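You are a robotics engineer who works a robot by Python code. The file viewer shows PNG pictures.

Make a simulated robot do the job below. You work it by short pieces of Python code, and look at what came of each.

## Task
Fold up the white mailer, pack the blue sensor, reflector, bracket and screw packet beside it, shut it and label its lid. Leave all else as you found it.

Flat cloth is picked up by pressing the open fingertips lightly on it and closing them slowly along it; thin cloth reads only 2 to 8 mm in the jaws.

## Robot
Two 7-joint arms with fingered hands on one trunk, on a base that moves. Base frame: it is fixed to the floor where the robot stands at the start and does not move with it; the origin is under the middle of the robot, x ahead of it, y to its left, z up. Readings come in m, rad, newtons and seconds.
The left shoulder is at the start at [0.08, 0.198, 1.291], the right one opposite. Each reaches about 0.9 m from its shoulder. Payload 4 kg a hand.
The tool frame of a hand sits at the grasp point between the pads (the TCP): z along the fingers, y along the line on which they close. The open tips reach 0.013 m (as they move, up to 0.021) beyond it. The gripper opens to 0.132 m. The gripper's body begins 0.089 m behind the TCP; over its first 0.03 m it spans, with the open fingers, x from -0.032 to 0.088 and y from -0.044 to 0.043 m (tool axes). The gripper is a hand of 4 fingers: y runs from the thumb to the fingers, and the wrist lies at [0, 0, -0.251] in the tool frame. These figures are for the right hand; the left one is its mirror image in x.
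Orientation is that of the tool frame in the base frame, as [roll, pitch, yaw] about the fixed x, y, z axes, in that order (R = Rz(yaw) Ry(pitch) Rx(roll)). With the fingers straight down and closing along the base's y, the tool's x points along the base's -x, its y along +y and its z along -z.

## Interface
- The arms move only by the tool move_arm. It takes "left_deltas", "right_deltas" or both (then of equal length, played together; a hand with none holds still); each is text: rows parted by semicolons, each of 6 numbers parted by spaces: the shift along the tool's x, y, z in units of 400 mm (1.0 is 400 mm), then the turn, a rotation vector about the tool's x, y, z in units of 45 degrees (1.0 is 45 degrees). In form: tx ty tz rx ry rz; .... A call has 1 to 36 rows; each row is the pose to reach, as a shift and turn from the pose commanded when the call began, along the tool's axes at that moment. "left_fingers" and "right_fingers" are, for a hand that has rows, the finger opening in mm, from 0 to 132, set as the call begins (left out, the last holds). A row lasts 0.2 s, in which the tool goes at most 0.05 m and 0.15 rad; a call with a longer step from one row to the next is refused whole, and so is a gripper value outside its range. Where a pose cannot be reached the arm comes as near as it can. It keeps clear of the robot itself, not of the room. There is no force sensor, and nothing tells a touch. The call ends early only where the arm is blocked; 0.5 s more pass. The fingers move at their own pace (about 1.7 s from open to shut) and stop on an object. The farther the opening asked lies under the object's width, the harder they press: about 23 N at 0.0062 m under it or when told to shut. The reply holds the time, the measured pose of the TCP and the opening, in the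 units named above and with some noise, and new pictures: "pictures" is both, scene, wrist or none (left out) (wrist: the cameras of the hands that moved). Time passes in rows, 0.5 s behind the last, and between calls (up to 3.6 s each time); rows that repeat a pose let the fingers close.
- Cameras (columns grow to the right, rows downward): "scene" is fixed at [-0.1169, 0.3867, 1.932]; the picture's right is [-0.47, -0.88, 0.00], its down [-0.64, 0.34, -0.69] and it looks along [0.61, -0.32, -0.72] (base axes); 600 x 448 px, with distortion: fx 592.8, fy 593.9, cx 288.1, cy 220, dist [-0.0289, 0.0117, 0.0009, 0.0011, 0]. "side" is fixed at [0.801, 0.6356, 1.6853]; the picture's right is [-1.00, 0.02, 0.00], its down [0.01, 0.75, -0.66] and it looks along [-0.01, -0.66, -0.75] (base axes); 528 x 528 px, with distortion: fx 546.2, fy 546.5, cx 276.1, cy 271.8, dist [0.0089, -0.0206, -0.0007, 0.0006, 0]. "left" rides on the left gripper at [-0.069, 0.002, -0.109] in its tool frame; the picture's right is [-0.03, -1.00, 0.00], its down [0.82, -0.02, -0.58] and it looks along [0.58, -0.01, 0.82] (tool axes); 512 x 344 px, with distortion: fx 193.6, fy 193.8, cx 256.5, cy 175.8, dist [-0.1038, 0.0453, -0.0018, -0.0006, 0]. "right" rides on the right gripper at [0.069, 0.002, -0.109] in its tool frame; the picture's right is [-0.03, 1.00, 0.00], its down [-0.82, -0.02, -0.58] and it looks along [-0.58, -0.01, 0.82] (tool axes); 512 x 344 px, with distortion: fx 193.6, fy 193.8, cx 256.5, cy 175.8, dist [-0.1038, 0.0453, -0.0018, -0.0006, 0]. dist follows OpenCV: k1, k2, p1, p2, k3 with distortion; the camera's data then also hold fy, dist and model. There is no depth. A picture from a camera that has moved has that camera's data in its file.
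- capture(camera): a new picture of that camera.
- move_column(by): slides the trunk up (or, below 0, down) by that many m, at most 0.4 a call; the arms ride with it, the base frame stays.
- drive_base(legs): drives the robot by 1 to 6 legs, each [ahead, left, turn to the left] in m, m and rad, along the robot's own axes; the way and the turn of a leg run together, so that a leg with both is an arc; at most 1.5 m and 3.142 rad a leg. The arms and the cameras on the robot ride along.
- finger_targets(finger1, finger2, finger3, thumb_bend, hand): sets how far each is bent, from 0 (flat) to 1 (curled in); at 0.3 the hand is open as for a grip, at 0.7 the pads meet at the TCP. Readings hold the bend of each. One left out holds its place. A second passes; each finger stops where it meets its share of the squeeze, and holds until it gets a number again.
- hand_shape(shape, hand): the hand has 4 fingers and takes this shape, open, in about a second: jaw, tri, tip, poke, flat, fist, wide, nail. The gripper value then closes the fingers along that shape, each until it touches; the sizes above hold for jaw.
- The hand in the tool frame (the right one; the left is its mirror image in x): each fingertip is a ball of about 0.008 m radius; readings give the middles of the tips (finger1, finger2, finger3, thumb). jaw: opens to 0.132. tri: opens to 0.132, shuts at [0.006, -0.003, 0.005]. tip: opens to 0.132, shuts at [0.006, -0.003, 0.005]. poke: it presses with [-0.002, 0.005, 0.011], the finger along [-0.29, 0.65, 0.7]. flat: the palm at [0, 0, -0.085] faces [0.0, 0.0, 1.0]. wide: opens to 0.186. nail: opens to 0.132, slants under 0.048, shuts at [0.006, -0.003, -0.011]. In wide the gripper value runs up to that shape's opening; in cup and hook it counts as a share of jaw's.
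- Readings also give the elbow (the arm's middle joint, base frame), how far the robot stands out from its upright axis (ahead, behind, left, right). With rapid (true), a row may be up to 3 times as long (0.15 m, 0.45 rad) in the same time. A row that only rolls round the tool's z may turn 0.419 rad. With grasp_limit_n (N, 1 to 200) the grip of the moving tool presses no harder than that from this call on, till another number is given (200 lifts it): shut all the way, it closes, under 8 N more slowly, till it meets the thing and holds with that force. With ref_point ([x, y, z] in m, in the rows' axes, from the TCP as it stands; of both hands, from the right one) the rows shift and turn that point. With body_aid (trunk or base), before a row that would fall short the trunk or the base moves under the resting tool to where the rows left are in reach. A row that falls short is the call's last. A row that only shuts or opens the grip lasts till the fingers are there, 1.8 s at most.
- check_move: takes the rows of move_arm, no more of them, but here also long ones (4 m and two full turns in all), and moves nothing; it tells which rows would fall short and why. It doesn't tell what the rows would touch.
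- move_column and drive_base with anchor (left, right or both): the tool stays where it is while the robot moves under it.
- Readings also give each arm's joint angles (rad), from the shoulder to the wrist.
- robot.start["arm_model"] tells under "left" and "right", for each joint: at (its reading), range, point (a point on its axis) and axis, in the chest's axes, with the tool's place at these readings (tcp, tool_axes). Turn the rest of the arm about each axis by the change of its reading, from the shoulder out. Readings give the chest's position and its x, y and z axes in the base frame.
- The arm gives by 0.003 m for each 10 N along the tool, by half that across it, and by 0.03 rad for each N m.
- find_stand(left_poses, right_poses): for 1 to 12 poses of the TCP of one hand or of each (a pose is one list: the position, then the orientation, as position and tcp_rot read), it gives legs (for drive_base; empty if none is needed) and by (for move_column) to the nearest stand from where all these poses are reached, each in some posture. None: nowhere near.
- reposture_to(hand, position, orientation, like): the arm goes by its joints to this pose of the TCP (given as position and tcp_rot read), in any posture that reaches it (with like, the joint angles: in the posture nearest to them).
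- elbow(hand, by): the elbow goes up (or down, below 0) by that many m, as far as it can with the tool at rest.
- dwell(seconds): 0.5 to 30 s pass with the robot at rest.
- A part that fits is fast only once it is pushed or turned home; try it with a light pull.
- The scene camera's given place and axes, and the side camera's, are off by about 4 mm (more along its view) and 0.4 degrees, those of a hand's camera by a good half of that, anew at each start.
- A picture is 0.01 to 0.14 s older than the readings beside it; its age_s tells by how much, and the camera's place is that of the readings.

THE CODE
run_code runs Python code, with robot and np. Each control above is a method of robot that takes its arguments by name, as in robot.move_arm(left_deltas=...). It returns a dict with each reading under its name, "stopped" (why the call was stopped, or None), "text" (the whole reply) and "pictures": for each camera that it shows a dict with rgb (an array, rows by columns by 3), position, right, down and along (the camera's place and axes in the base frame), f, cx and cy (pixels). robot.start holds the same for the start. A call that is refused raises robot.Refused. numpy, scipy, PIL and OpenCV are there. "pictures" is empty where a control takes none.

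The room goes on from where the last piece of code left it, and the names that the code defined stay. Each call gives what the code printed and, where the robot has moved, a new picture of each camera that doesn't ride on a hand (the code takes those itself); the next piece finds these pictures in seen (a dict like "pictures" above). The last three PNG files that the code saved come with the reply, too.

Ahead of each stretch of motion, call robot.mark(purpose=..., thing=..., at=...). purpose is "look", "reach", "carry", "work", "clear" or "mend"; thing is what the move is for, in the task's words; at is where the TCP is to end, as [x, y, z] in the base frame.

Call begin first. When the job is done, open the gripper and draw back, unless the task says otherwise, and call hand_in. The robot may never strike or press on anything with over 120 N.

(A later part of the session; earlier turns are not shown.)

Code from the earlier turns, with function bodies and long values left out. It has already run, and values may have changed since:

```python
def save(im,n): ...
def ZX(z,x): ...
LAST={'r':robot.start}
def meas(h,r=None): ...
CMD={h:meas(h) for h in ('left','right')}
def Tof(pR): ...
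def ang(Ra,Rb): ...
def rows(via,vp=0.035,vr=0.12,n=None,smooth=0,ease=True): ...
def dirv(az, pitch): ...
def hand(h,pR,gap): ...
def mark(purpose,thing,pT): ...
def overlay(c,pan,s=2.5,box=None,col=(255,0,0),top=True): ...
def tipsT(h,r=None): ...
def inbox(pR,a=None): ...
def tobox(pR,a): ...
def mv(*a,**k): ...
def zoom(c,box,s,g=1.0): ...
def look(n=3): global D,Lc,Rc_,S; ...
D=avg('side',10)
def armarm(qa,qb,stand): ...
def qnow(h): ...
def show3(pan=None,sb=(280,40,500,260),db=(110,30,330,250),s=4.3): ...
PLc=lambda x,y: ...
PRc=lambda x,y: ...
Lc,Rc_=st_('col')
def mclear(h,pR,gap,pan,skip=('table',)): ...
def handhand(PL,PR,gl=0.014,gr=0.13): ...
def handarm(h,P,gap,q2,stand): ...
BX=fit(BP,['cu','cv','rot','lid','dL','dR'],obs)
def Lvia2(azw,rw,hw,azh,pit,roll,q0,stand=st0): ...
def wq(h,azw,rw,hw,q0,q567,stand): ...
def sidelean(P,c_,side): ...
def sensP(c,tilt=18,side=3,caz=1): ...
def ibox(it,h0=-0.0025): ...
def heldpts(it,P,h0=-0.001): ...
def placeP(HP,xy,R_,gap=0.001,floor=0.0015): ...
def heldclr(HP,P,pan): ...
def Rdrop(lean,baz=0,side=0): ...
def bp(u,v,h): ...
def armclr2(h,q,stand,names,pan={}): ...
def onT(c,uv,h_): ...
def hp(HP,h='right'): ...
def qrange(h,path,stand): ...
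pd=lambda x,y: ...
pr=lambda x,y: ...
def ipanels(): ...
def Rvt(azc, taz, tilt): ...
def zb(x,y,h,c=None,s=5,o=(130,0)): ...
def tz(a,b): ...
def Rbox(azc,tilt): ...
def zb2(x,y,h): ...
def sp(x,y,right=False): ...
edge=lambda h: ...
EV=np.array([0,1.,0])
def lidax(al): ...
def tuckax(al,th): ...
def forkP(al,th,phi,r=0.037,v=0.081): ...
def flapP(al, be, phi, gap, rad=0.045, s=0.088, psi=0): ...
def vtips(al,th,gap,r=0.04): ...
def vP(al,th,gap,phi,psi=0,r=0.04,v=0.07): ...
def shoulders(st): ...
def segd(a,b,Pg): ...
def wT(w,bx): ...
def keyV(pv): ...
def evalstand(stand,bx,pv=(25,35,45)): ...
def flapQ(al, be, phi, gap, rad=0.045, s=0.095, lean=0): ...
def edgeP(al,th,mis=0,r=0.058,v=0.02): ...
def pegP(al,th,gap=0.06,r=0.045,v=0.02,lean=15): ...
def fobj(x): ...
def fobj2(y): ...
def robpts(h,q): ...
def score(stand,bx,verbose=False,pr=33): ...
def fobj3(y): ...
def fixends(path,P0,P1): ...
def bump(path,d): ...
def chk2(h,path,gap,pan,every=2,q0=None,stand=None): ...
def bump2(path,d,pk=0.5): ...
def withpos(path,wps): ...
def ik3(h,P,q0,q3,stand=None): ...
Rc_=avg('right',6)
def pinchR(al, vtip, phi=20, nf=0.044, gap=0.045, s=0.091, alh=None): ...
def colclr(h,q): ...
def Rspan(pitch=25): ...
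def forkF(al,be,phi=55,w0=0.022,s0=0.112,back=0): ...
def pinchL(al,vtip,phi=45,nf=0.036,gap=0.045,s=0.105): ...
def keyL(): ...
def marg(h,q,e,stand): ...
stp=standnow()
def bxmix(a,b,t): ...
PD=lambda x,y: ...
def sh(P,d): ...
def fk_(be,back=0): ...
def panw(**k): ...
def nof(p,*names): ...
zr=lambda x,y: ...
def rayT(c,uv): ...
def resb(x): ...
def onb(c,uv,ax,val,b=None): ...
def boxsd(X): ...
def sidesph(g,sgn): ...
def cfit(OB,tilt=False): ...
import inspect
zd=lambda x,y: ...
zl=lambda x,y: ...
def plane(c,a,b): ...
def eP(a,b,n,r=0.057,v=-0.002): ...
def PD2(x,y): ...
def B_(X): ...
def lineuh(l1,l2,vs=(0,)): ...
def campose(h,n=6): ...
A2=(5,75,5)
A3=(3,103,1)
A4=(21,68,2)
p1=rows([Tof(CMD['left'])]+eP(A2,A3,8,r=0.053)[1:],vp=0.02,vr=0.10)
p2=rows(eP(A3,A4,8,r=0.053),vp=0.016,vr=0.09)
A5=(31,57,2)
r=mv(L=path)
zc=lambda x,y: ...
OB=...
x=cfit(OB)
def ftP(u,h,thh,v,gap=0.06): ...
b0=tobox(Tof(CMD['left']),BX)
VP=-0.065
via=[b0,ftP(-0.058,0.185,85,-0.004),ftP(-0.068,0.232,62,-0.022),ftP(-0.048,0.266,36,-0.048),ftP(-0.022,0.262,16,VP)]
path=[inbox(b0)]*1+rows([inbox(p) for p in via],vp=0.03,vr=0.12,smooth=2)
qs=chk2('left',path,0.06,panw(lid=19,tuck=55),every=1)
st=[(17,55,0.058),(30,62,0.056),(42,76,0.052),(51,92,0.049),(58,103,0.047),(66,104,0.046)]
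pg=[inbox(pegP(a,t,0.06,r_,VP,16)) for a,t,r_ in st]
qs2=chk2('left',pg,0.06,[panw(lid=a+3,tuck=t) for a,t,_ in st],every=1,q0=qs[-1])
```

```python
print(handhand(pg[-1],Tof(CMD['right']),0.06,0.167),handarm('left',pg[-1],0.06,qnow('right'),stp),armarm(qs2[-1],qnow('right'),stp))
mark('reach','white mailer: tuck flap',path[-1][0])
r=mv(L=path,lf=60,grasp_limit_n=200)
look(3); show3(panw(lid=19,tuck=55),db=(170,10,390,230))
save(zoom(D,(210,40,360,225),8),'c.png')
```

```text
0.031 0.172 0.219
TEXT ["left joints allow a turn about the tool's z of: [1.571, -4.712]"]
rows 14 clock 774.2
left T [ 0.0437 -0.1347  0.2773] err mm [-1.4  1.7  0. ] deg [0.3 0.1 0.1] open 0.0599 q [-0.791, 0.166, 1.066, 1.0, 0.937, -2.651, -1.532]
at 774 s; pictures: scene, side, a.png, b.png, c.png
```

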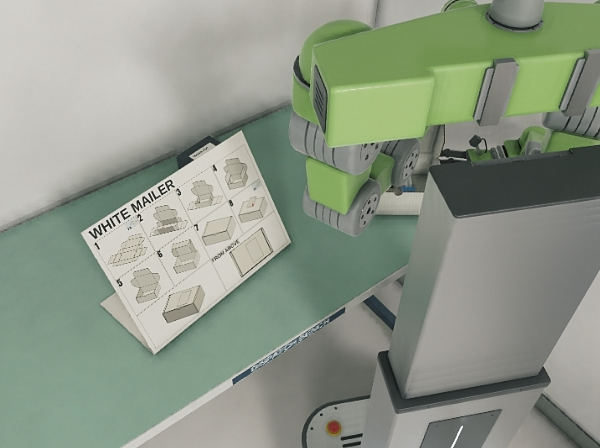

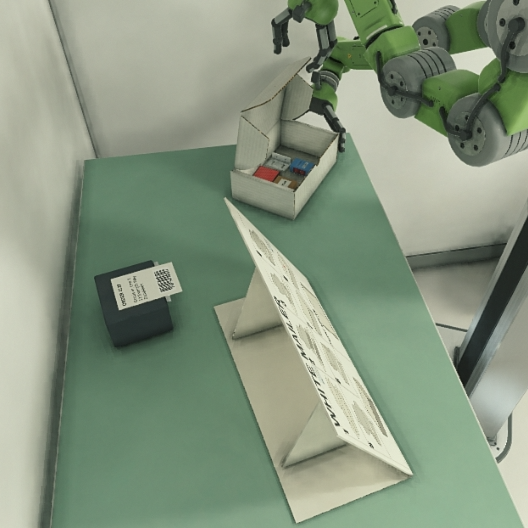

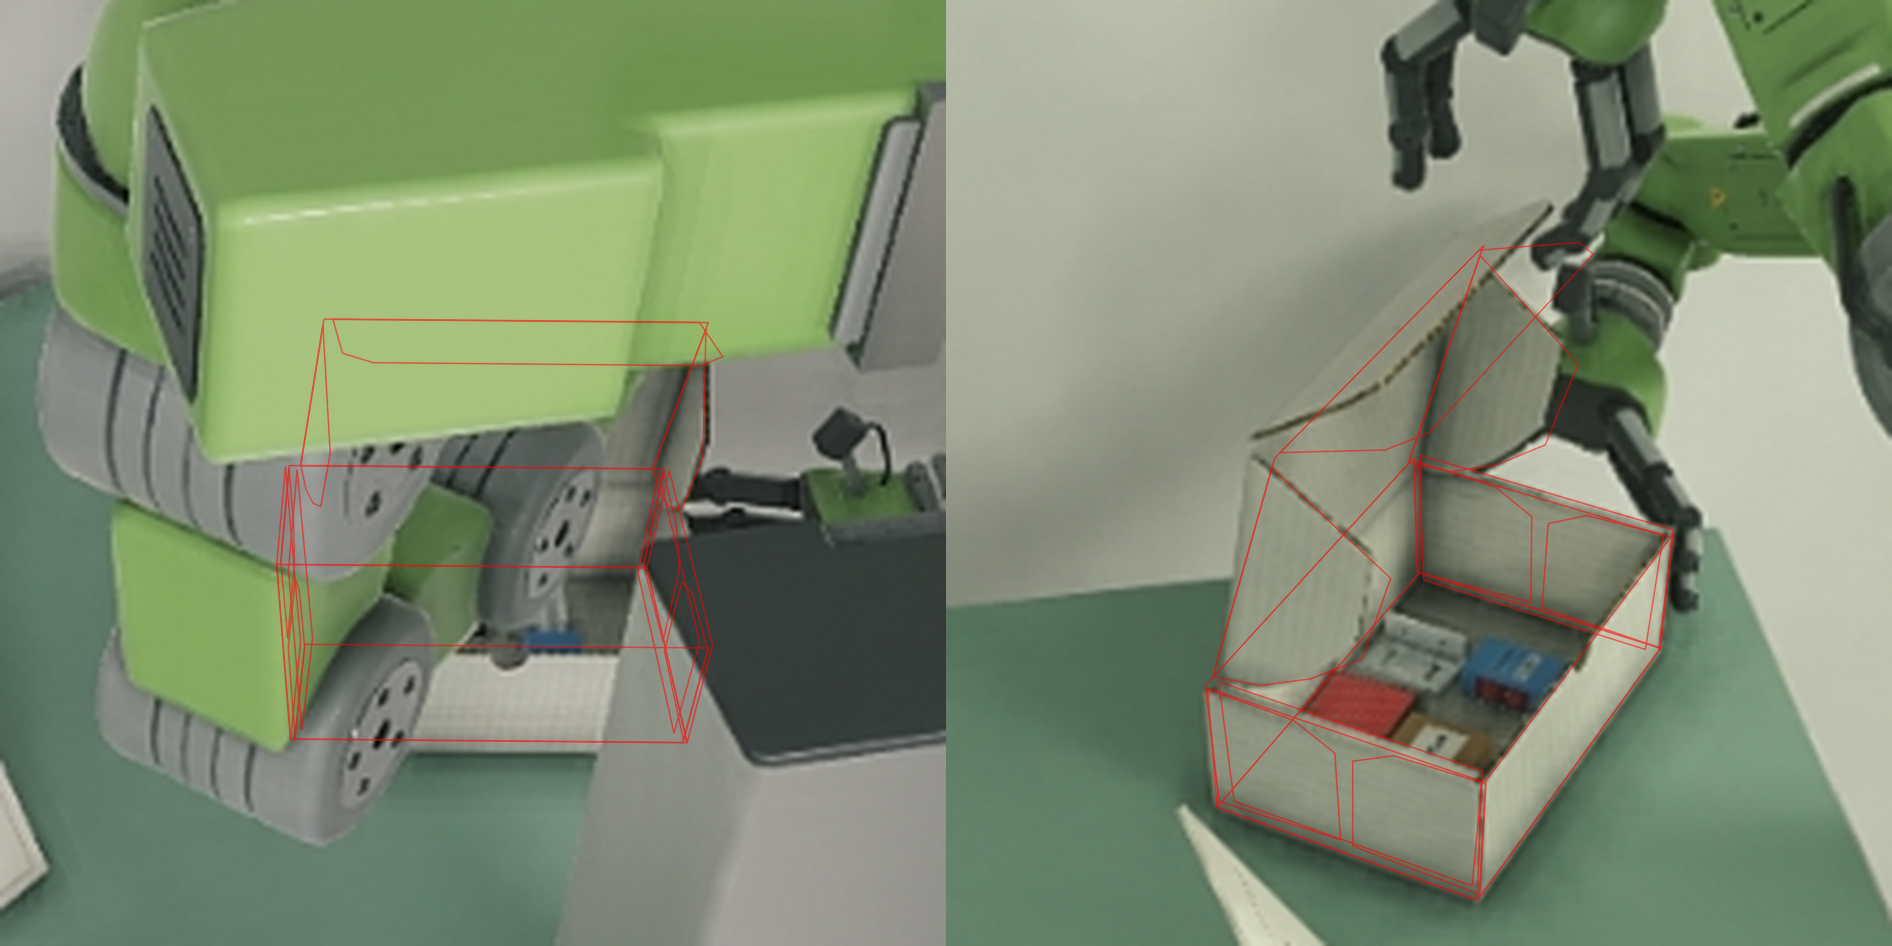

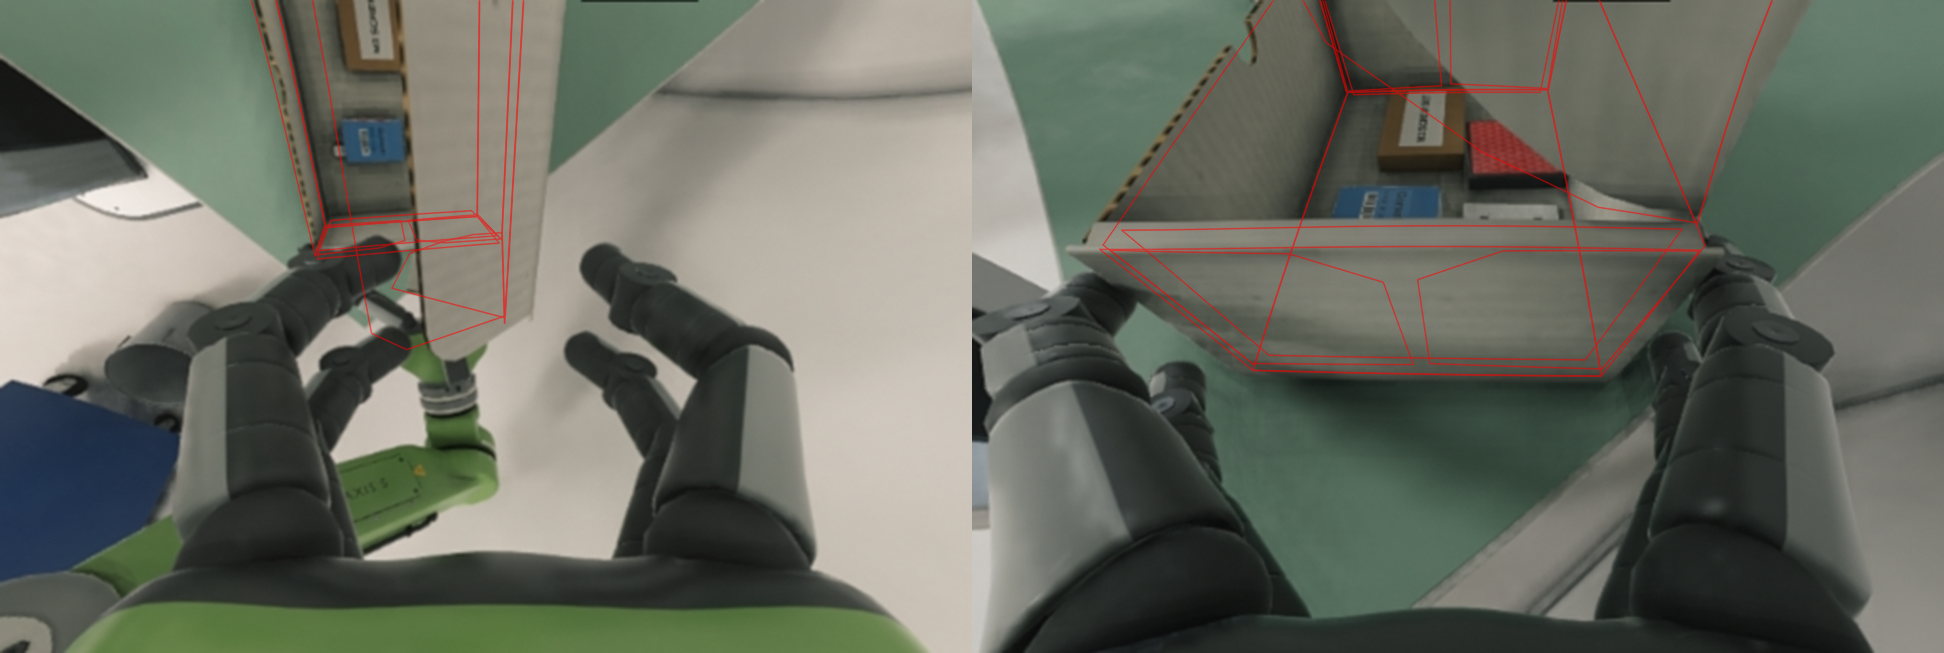

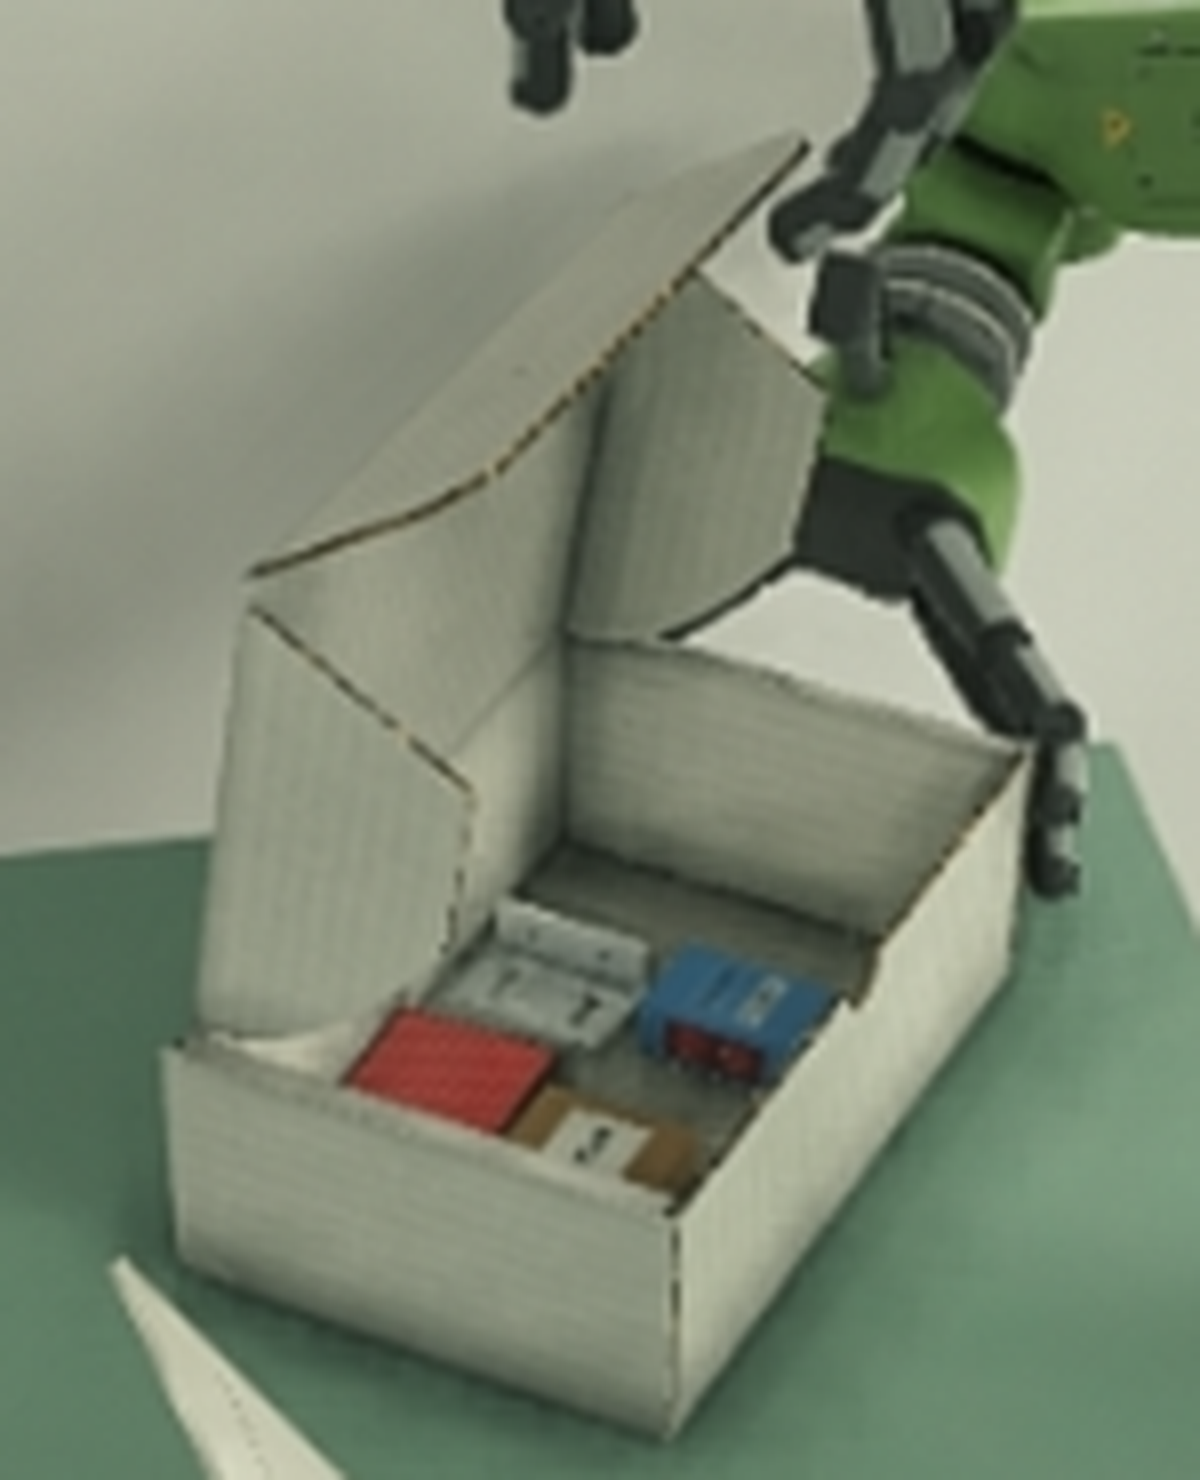

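```python
z8=lambda x,y:(210+(x+0.5)/8-0.5,40+(y+0.5)/8-0.5)
OB=[(D,z8(162,1048),(1,1,1)),(D,z8(676,1214),(-1,1,1)),(D,z8(671,1440),(-1,1,0)),(D,z8(178,1262),(1,1,0)),(D,z8(1008,972),(-1,-1,0)),(D,z8(1027,750),(-1,-1,1)),
    (Rc_,PRc(1067,248),(-1,-1,1)),(Rc_,PRc(1724,252),(1,-1,1))]
x=cfit(OB); BX.update(cu=x[0],cv=x[1],rot=x[2])
E=lineuh((D,z8(520,455),z8(805,148)),(Lc,PLc(399,20),PLc(422,300)),(-0.08,0,0.08)); print('edge',E)
Cr=lineuh((D,z8(260,560),z8(620,198)),(Lc,PLc(558,20),PLc(533,310)),(-0.08,0,0.08)); print('crease',Cr)
print('lid corner',onb(D,z8(250,578),1,0.104,BX))
print([B_(v).round(4) for v in tipsT('left')],[B_(v).round(4) for v in tipsT('right')])
save(np.hstack([zoom(Lc,(100,0,340,220),4),overlay(Lc,panw(lid=13,tuck=48),4,(100,0,340,220))]),'a.png')
```

```text
[  0.0766  -0.0777 -39.1333] 2.11
edge [array([-0.0113, -0.08  ,  0.2629]), array([-0.0112,  0.    ,  0.2616]), array([-0.0111,  0.08  ,  0.2603])]
crease [array([ 0.0494, -0.08  ,  0.2272]), array([0.0471, 0.    , 0.2301]), array([0.0447, 0.08  , 0.2329])]
lid corner [0.0507 0.104  0.2235]
[array([-0.0241, -0.047 ,  0.263 ]), array([-0.0241, -0.0824,  0.2612]), array([ 0.0489, -0.0832,  0.2829]), array([ 0.0494, -0.0469,  0.283 ])] [array([ 0.096 , -0.0979,  0.0524]), array([ 0.0956, -0.1136,  0.0203]), array([-0.0811, -0.1311,  0.0253]), array([-0.085 , -0.1204,  0.0604])]
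at 774 s; pictures: a.png
```

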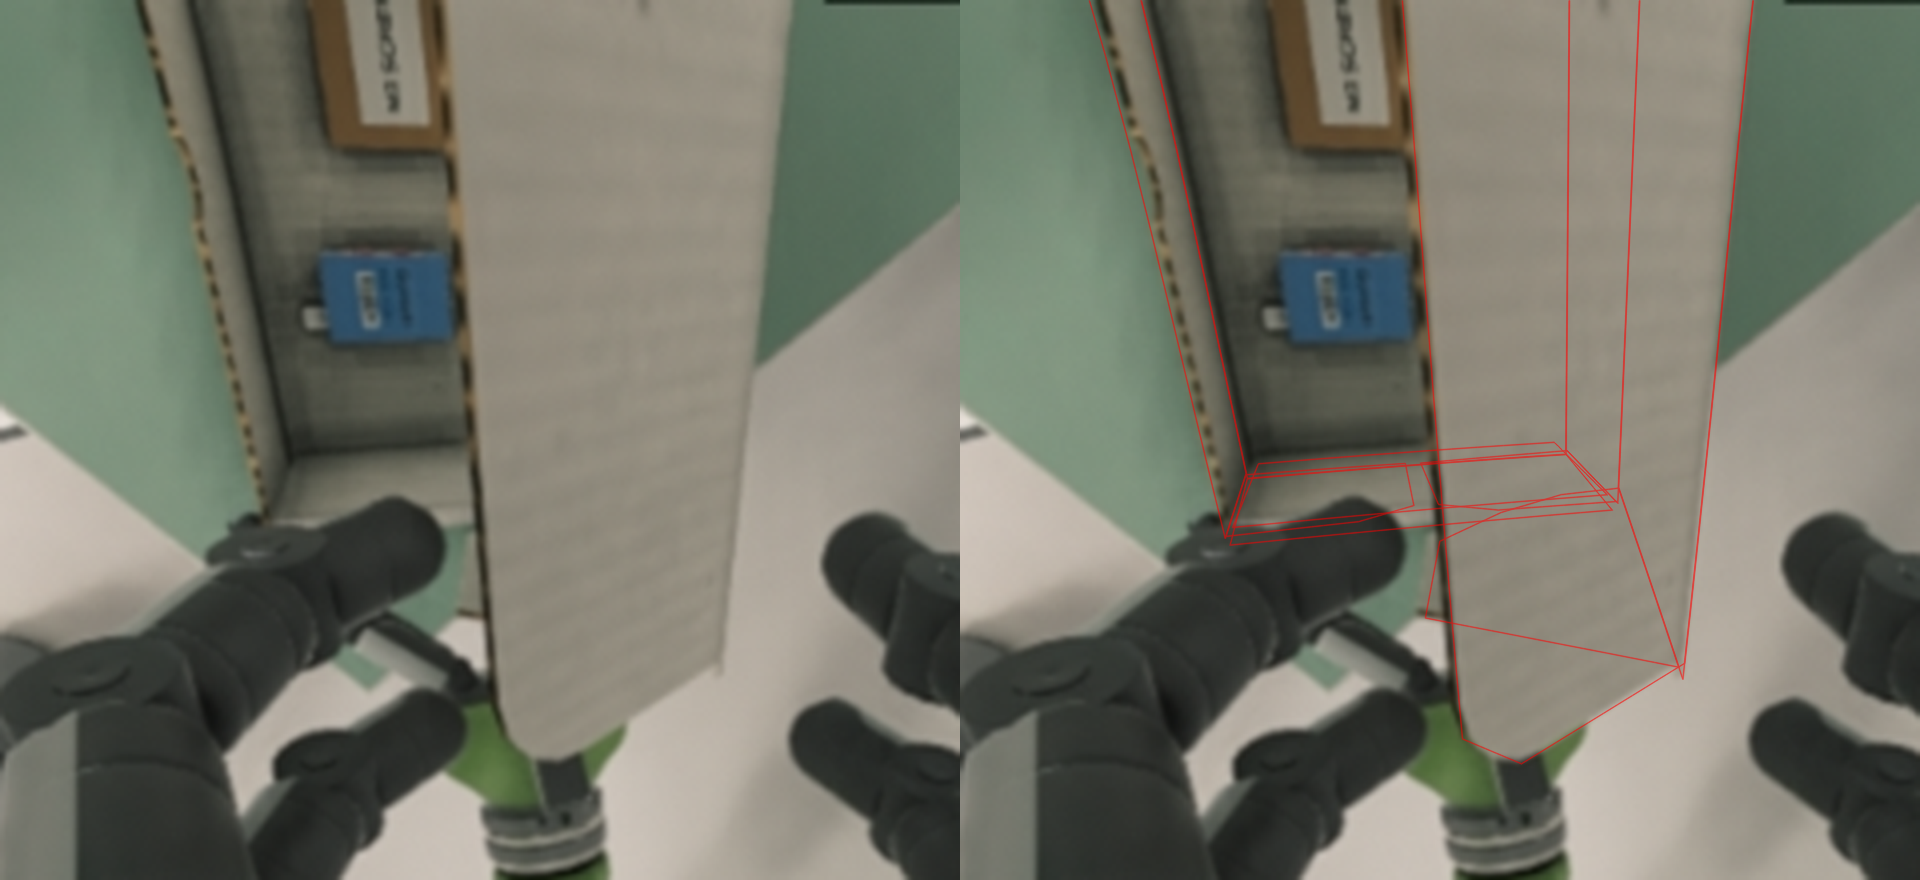

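```python
BX.update(lid=13,tuck=48)
PR=Tof(meas('right')); 
X,rr,kk=hand('right',PR,0.144); Xb=np.array([B_(x) for x in X])
sel=(Xb[:,0]>0.05)&(Xb[:,1]>-0.15)
print(np.c_[Xb[sel],rr[sel]].round(4))
save(zoom(Rc_,(340,100,480,220),10,1.4),'a.png')
```

```text
[[ 0.0964 -0.0982  0.0527  0.008 ]
 [ 0.082  -0.1444  0.0749  0.01  ]
 [ 0.0851 -0.138   0.0718  0.01  ]
 [ 0.0882 -0.1316  0.0688  0.01  ]
 [ 0.0912 -0.1252  0.0657  0.01  ]
 [ 0.0943 -0.1188  0.0627  0.008 ]
 [ 0.095  -0.1119  0.0594  0.008 ]
 [ 0.0957 -0.1051  0.0561  0.008 ]
 [ 0.0969 -0.1139  0.0203  0.008 ]
 [ 0.0887 -0.1473  0.0364  0.01  ]
 [ 0.0917 -0.1409  0.0333  0.01  ]
 [ 0.0948 -0.1345  0.0303  0.008 ]
 [ 0.0955 -0.1276  0.027   0.008 ]
 [ 0.0962 -0.1207  0.0237  0.008 ]]
at 774 s; pictures: a.png
```

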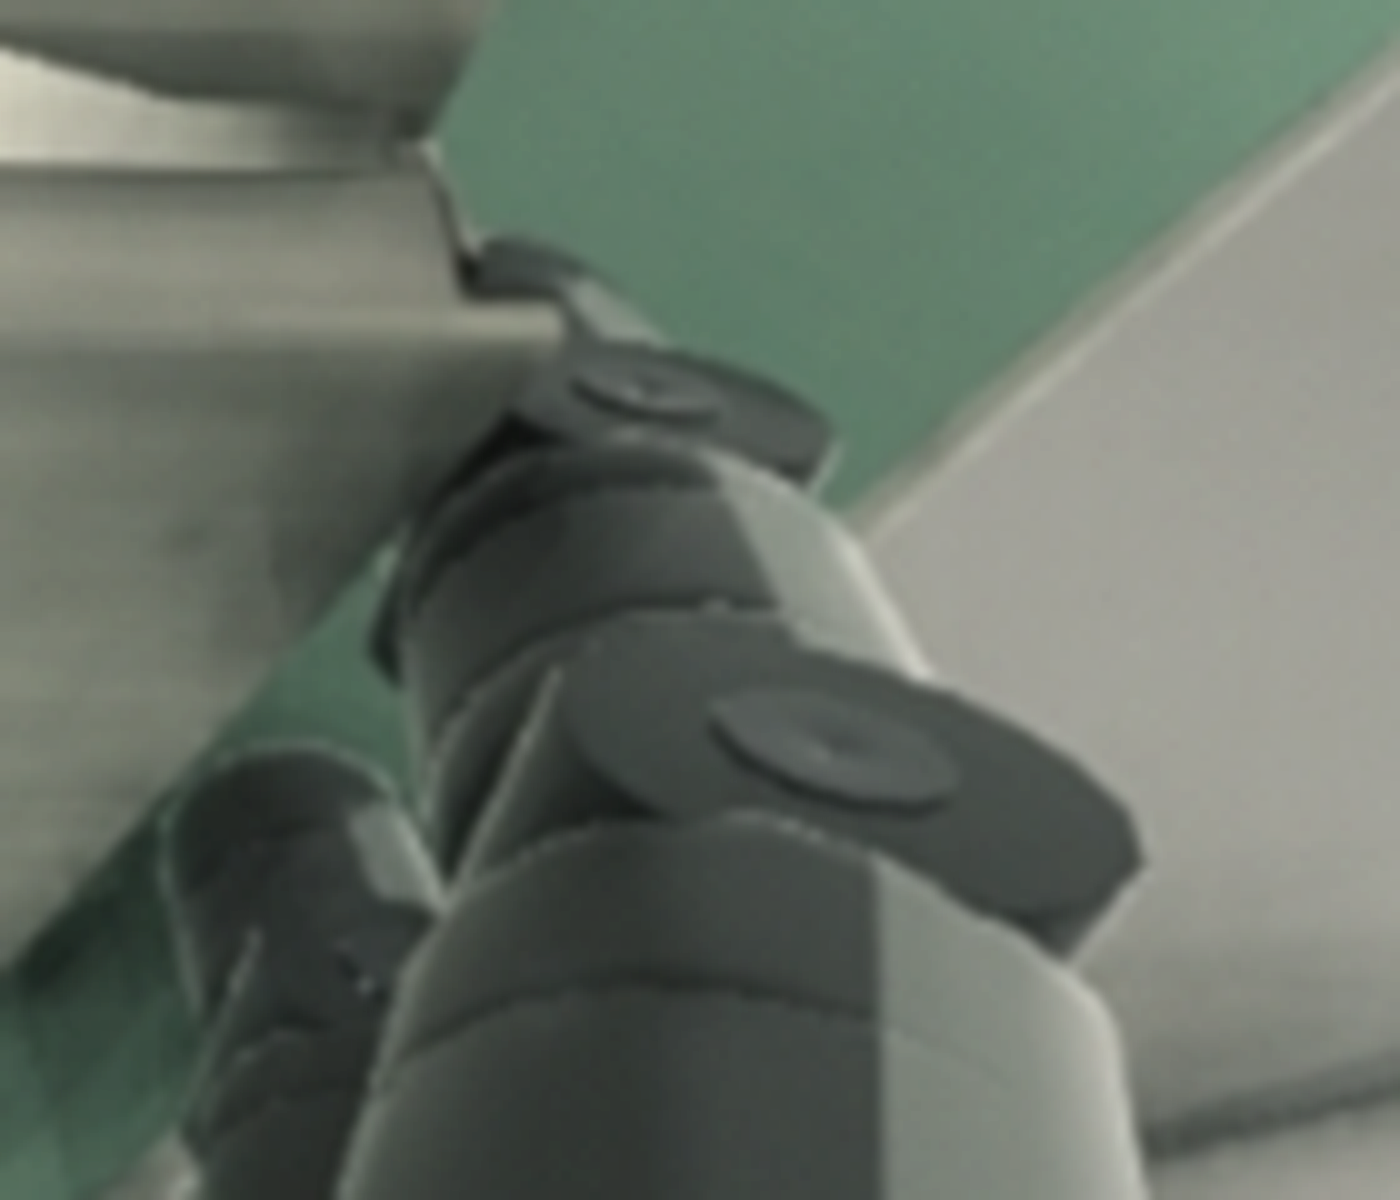

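```python
mark('work','white mailer: steady the back wall',Tof(CMD['right'])[0])
r=robot.finger_targets(finger1=0.295,finger2=0.295,hand='right'); LAST['r']=r; print(r['right_bend'],r['stopped'])
VP=-0.070
ST=np.array([(11,48,0.061),(20,51,0.0595),(31,57,0.057),(40,64,0.055),(48,76,0.052),(53,90,0.0495),(57,102,0.0475),(62,104,0.0465),(67,104,0.046)])
def pgp(i,lean=16,v=None):
    a,t,r_=[np.interp(i,np.arange(len(ST)),ST[:,j]) for j in range(3)]; return inbox(pegP(a,t,0.06,r_,VP if v is None else v,lean))
hop=[Tof(CMD['left']),inbox(ftP(-0.021,0.273,16,-0.066)),inbox(ftP(-0.008,0.277,16,-0.068)),inbox(ftP(0.004,0.268,16,VP)),pgp(0)]
p1=rows(hop,vp=0.012,vr=0.1,smooth=1)
p2=rows([pgp(i) for i in np.linspace(0,3.2,17)],vp=0.014,vr=0.1)
print(len(p1),len(p2))
for p in p1: print(mclear('left',p,0.06,panw()))
mark('work','white mailer: lid and tuck flap',p2[-1][0])
r=mv(L=p1+p2)
look(3); show3(panw(lid=43.6,tuck=66.4),db=(170,10,390,230))
save(zoom(D,(210,40,360,225),8),'c.png')
```

```text
[0.29, 0.28, 0.06, 0.0] None
6 10
(0.003, 'tuck/tip')
(0.005, 'tuck/tip')
(0.005, 'tuck/tip')
(0.004, 'tuck/tip')
(0.0, 'tuck/tip')
(-0.002, 'tuck/tip')
TEXT ["left joints allow a turn about the tool's z of: [1.571, -4.712]"]
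rows 16 clock 779.7
left T [ 0.0024 -0.1078  0.1945] err mm [-0.9  0.5 -0.2] deg [ 0.3  0.3 -0.2] open 0.0605 q [-0.864, -0.044, 0.953, 1.22, 0.768, -2.45, -1.607]
at 780 s; pictures: scene, side, a.png, b.png, c.png
```

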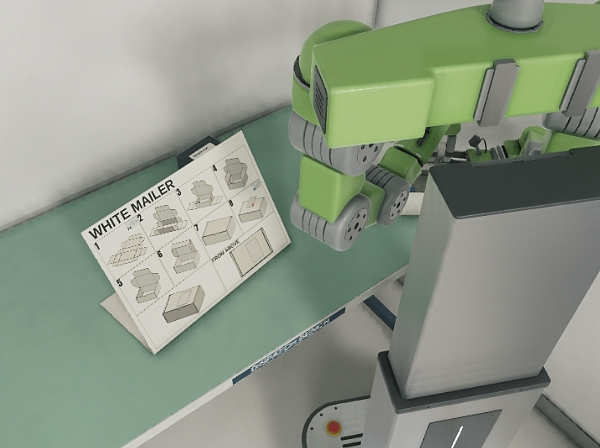

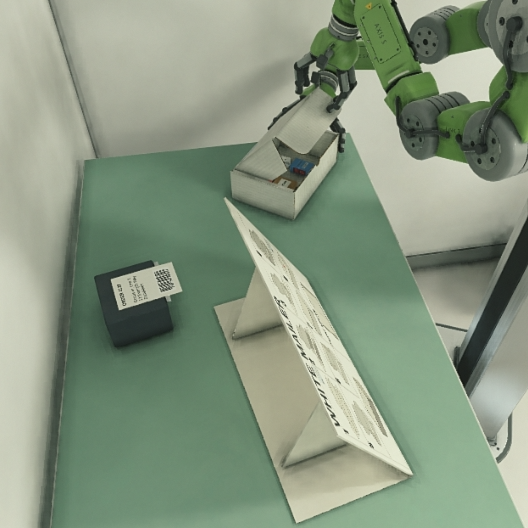

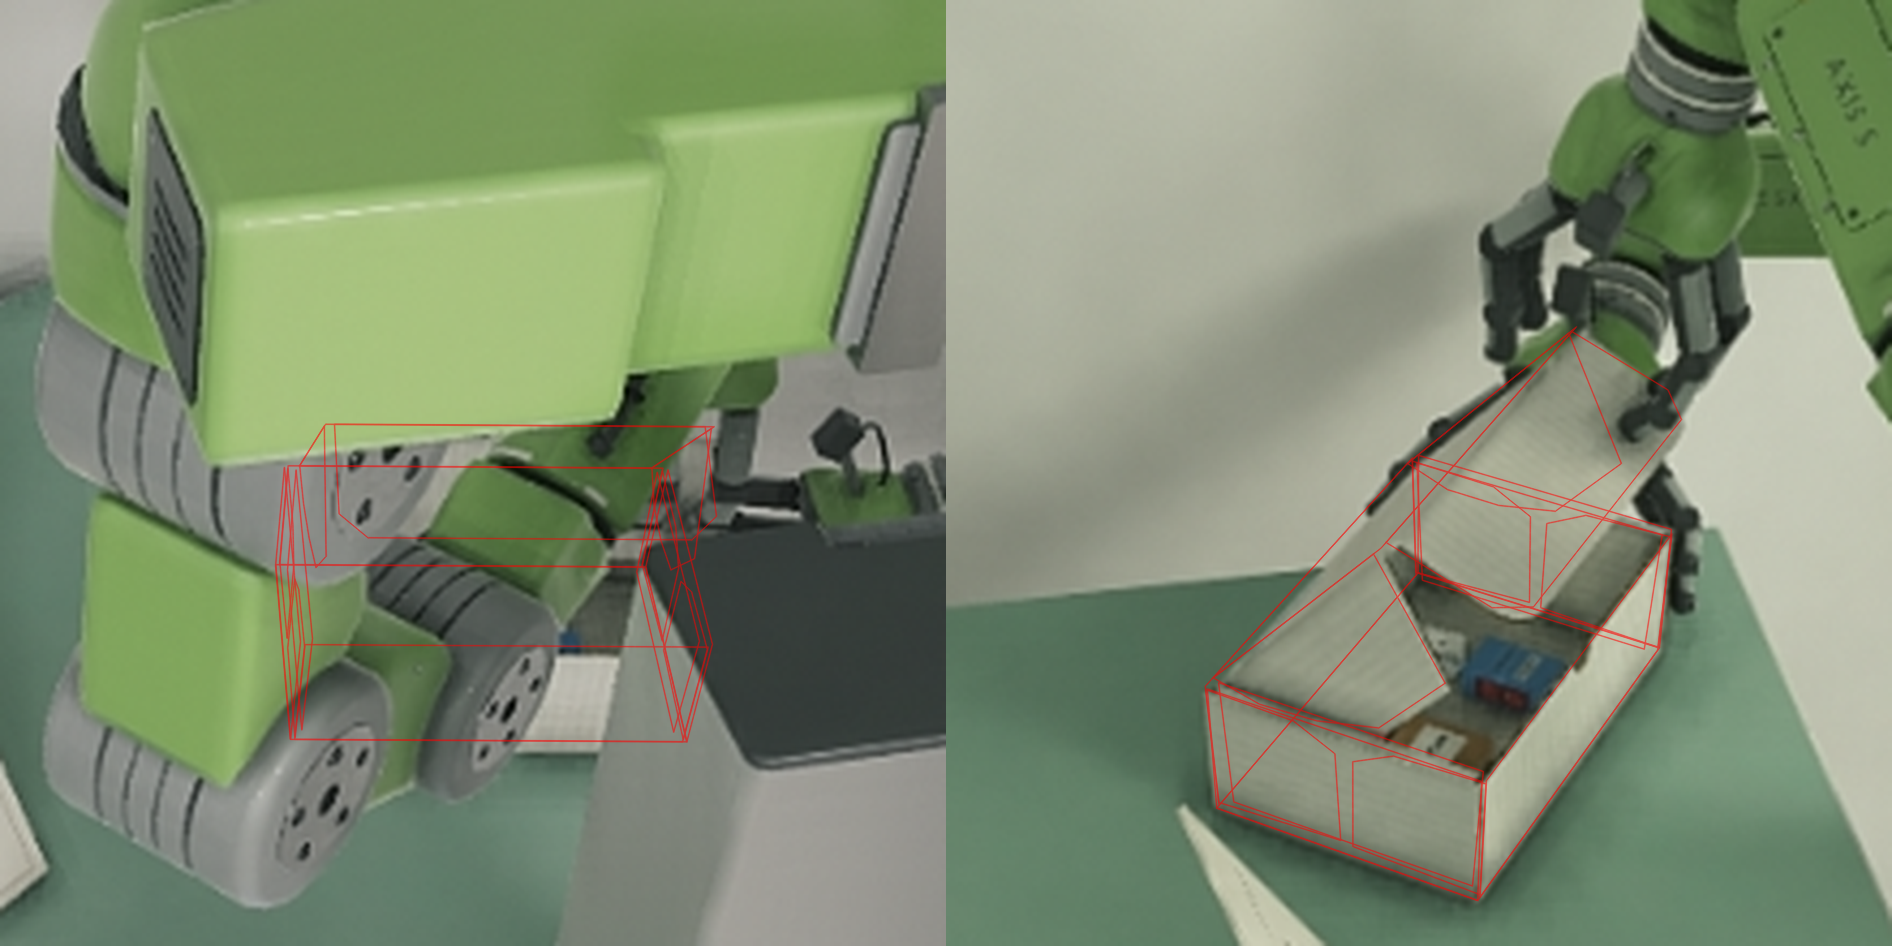

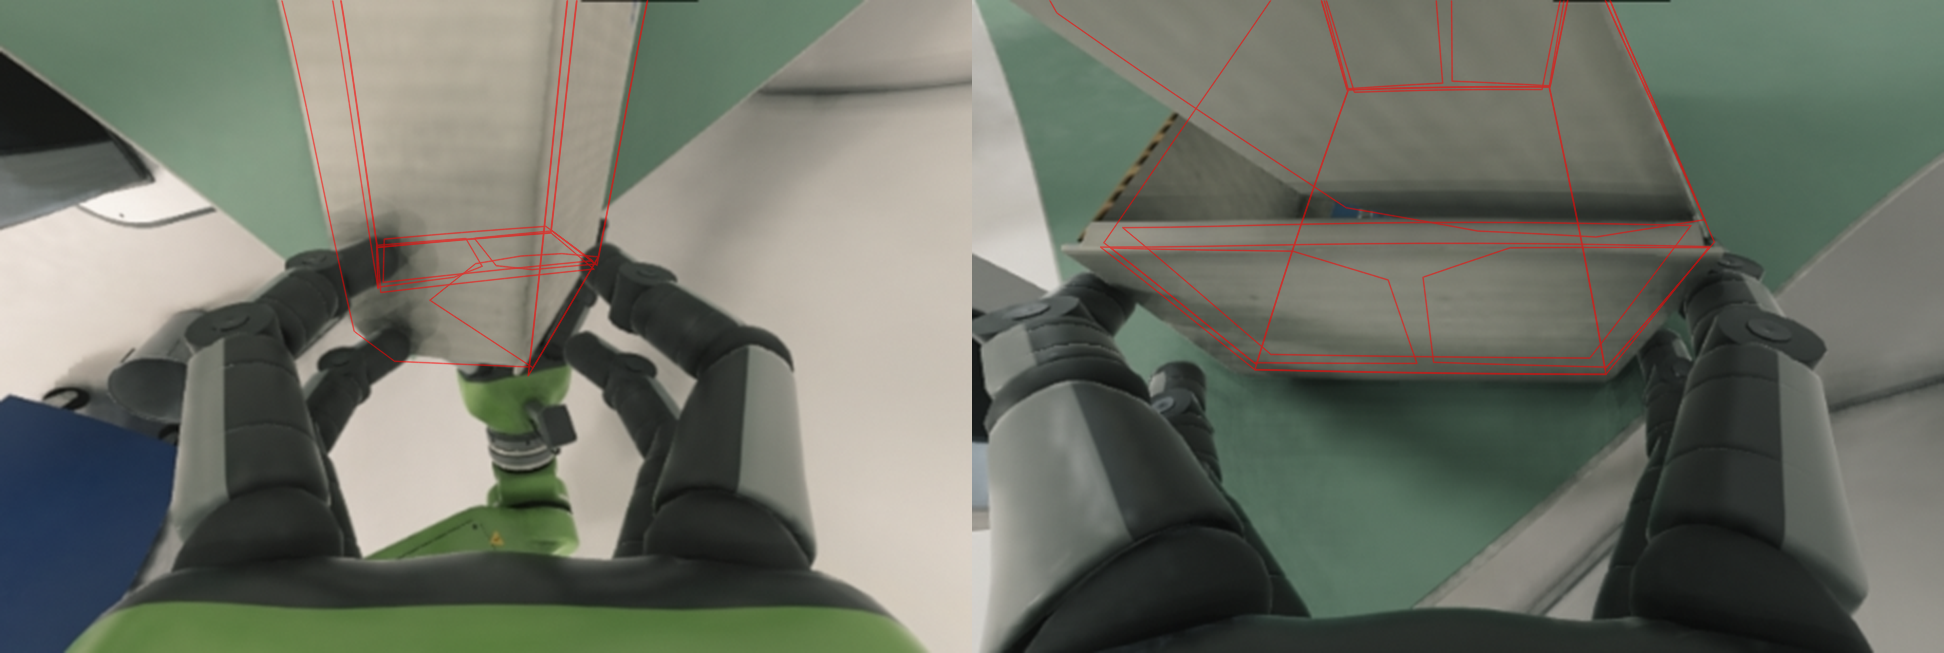

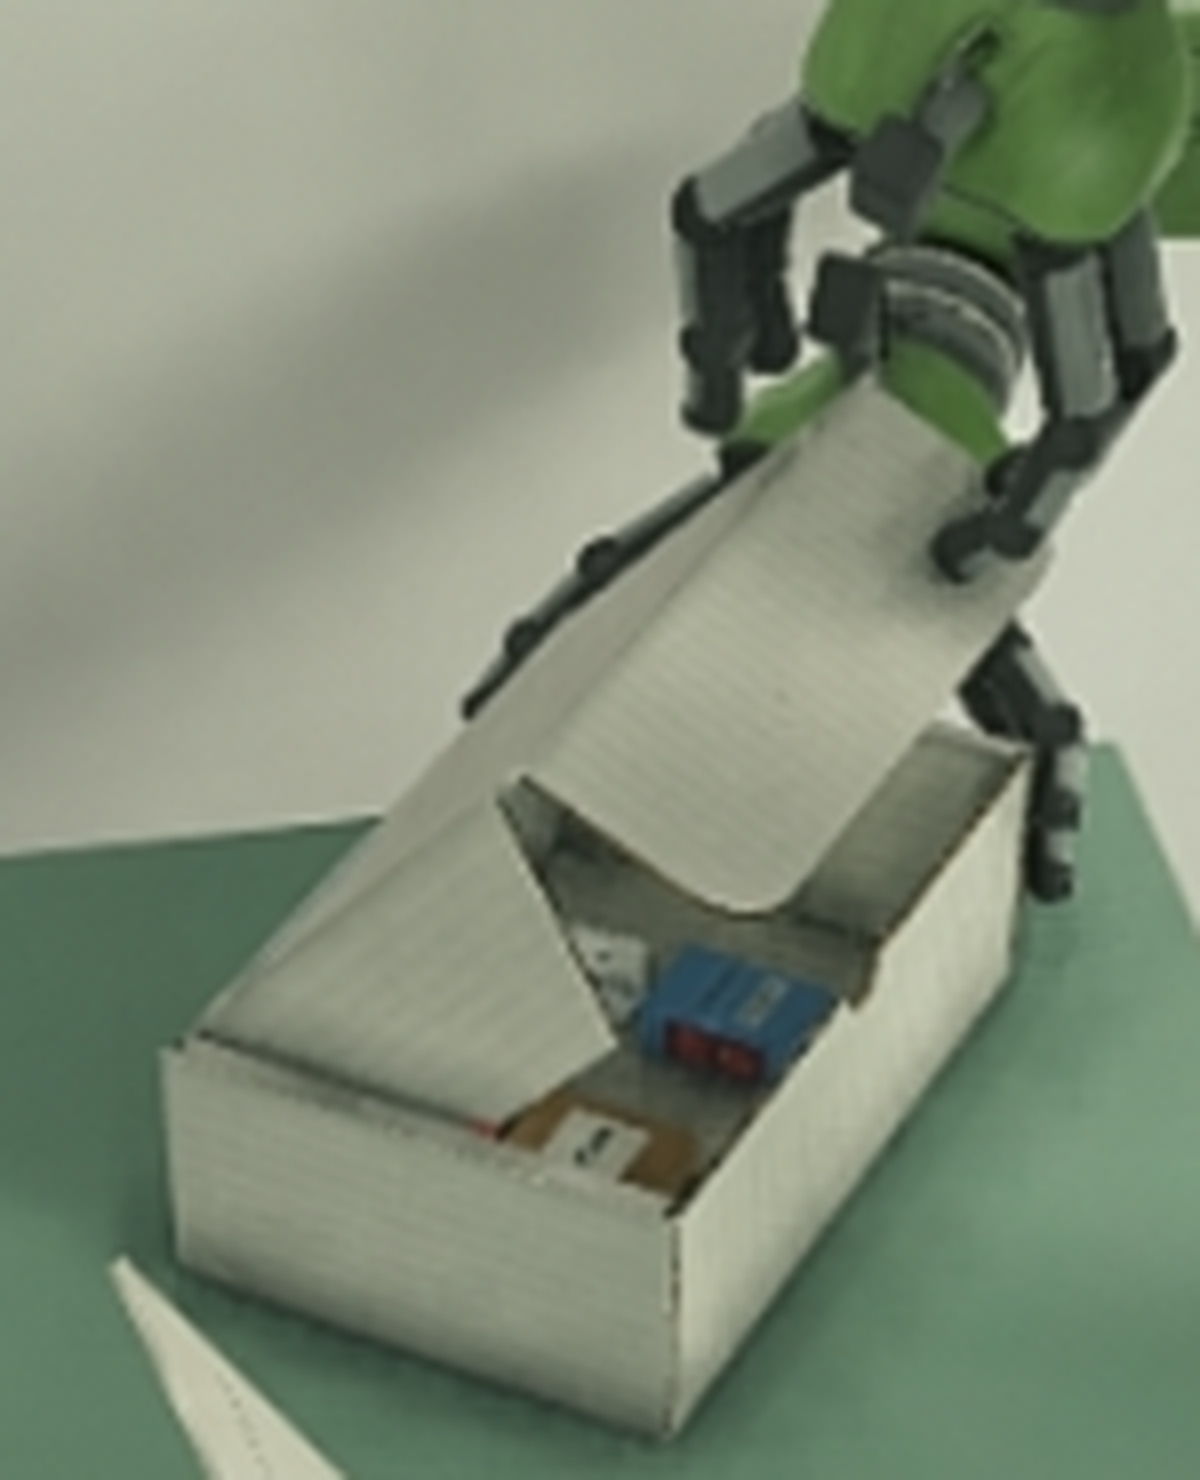

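```python
p2=rows([pgp(i) for i in np.linspace(3.2,5.9,15)],vp=0.012,vr=0.1); print(len(p2))
r=mv(L=p2)
look(3); show3(panw(lid=58.6,tuck=100.8),db=(170,30,390,250))
save(np.hstack([zoom(D,(225,100,355,225),7.5),zoom(Rc_,(20,0,190,163),5.75,1.3)[:937]]),'c.png')
print([B_(v).round(4) for v in tipsT('left')])
```

```text
7
TEXT ["left joints allow a turn about the tool's z of: [1.222, -4.887]"]
rows 7 clock 781.6
left T [ 0.0033 -0.1072  0.1331] err mm [-1.9  2.7 -0.1] deg [ 0.4  0.1 -0.4] open 0.061 q [-0.86, -0.044, 0.791, 1.251, 0.621, -2.225, -1.744]
[array([-0.0739, -0.0514,  0.1179]), array([-0.0748, -0.0866,  0.1179]), array([ 0.0001, -0.0875,  0.1386]), array([ 0.0008, -0.0512,  0.1387])]
at 782 s; pictures: scene, side, a.png, b.png, c.png
```

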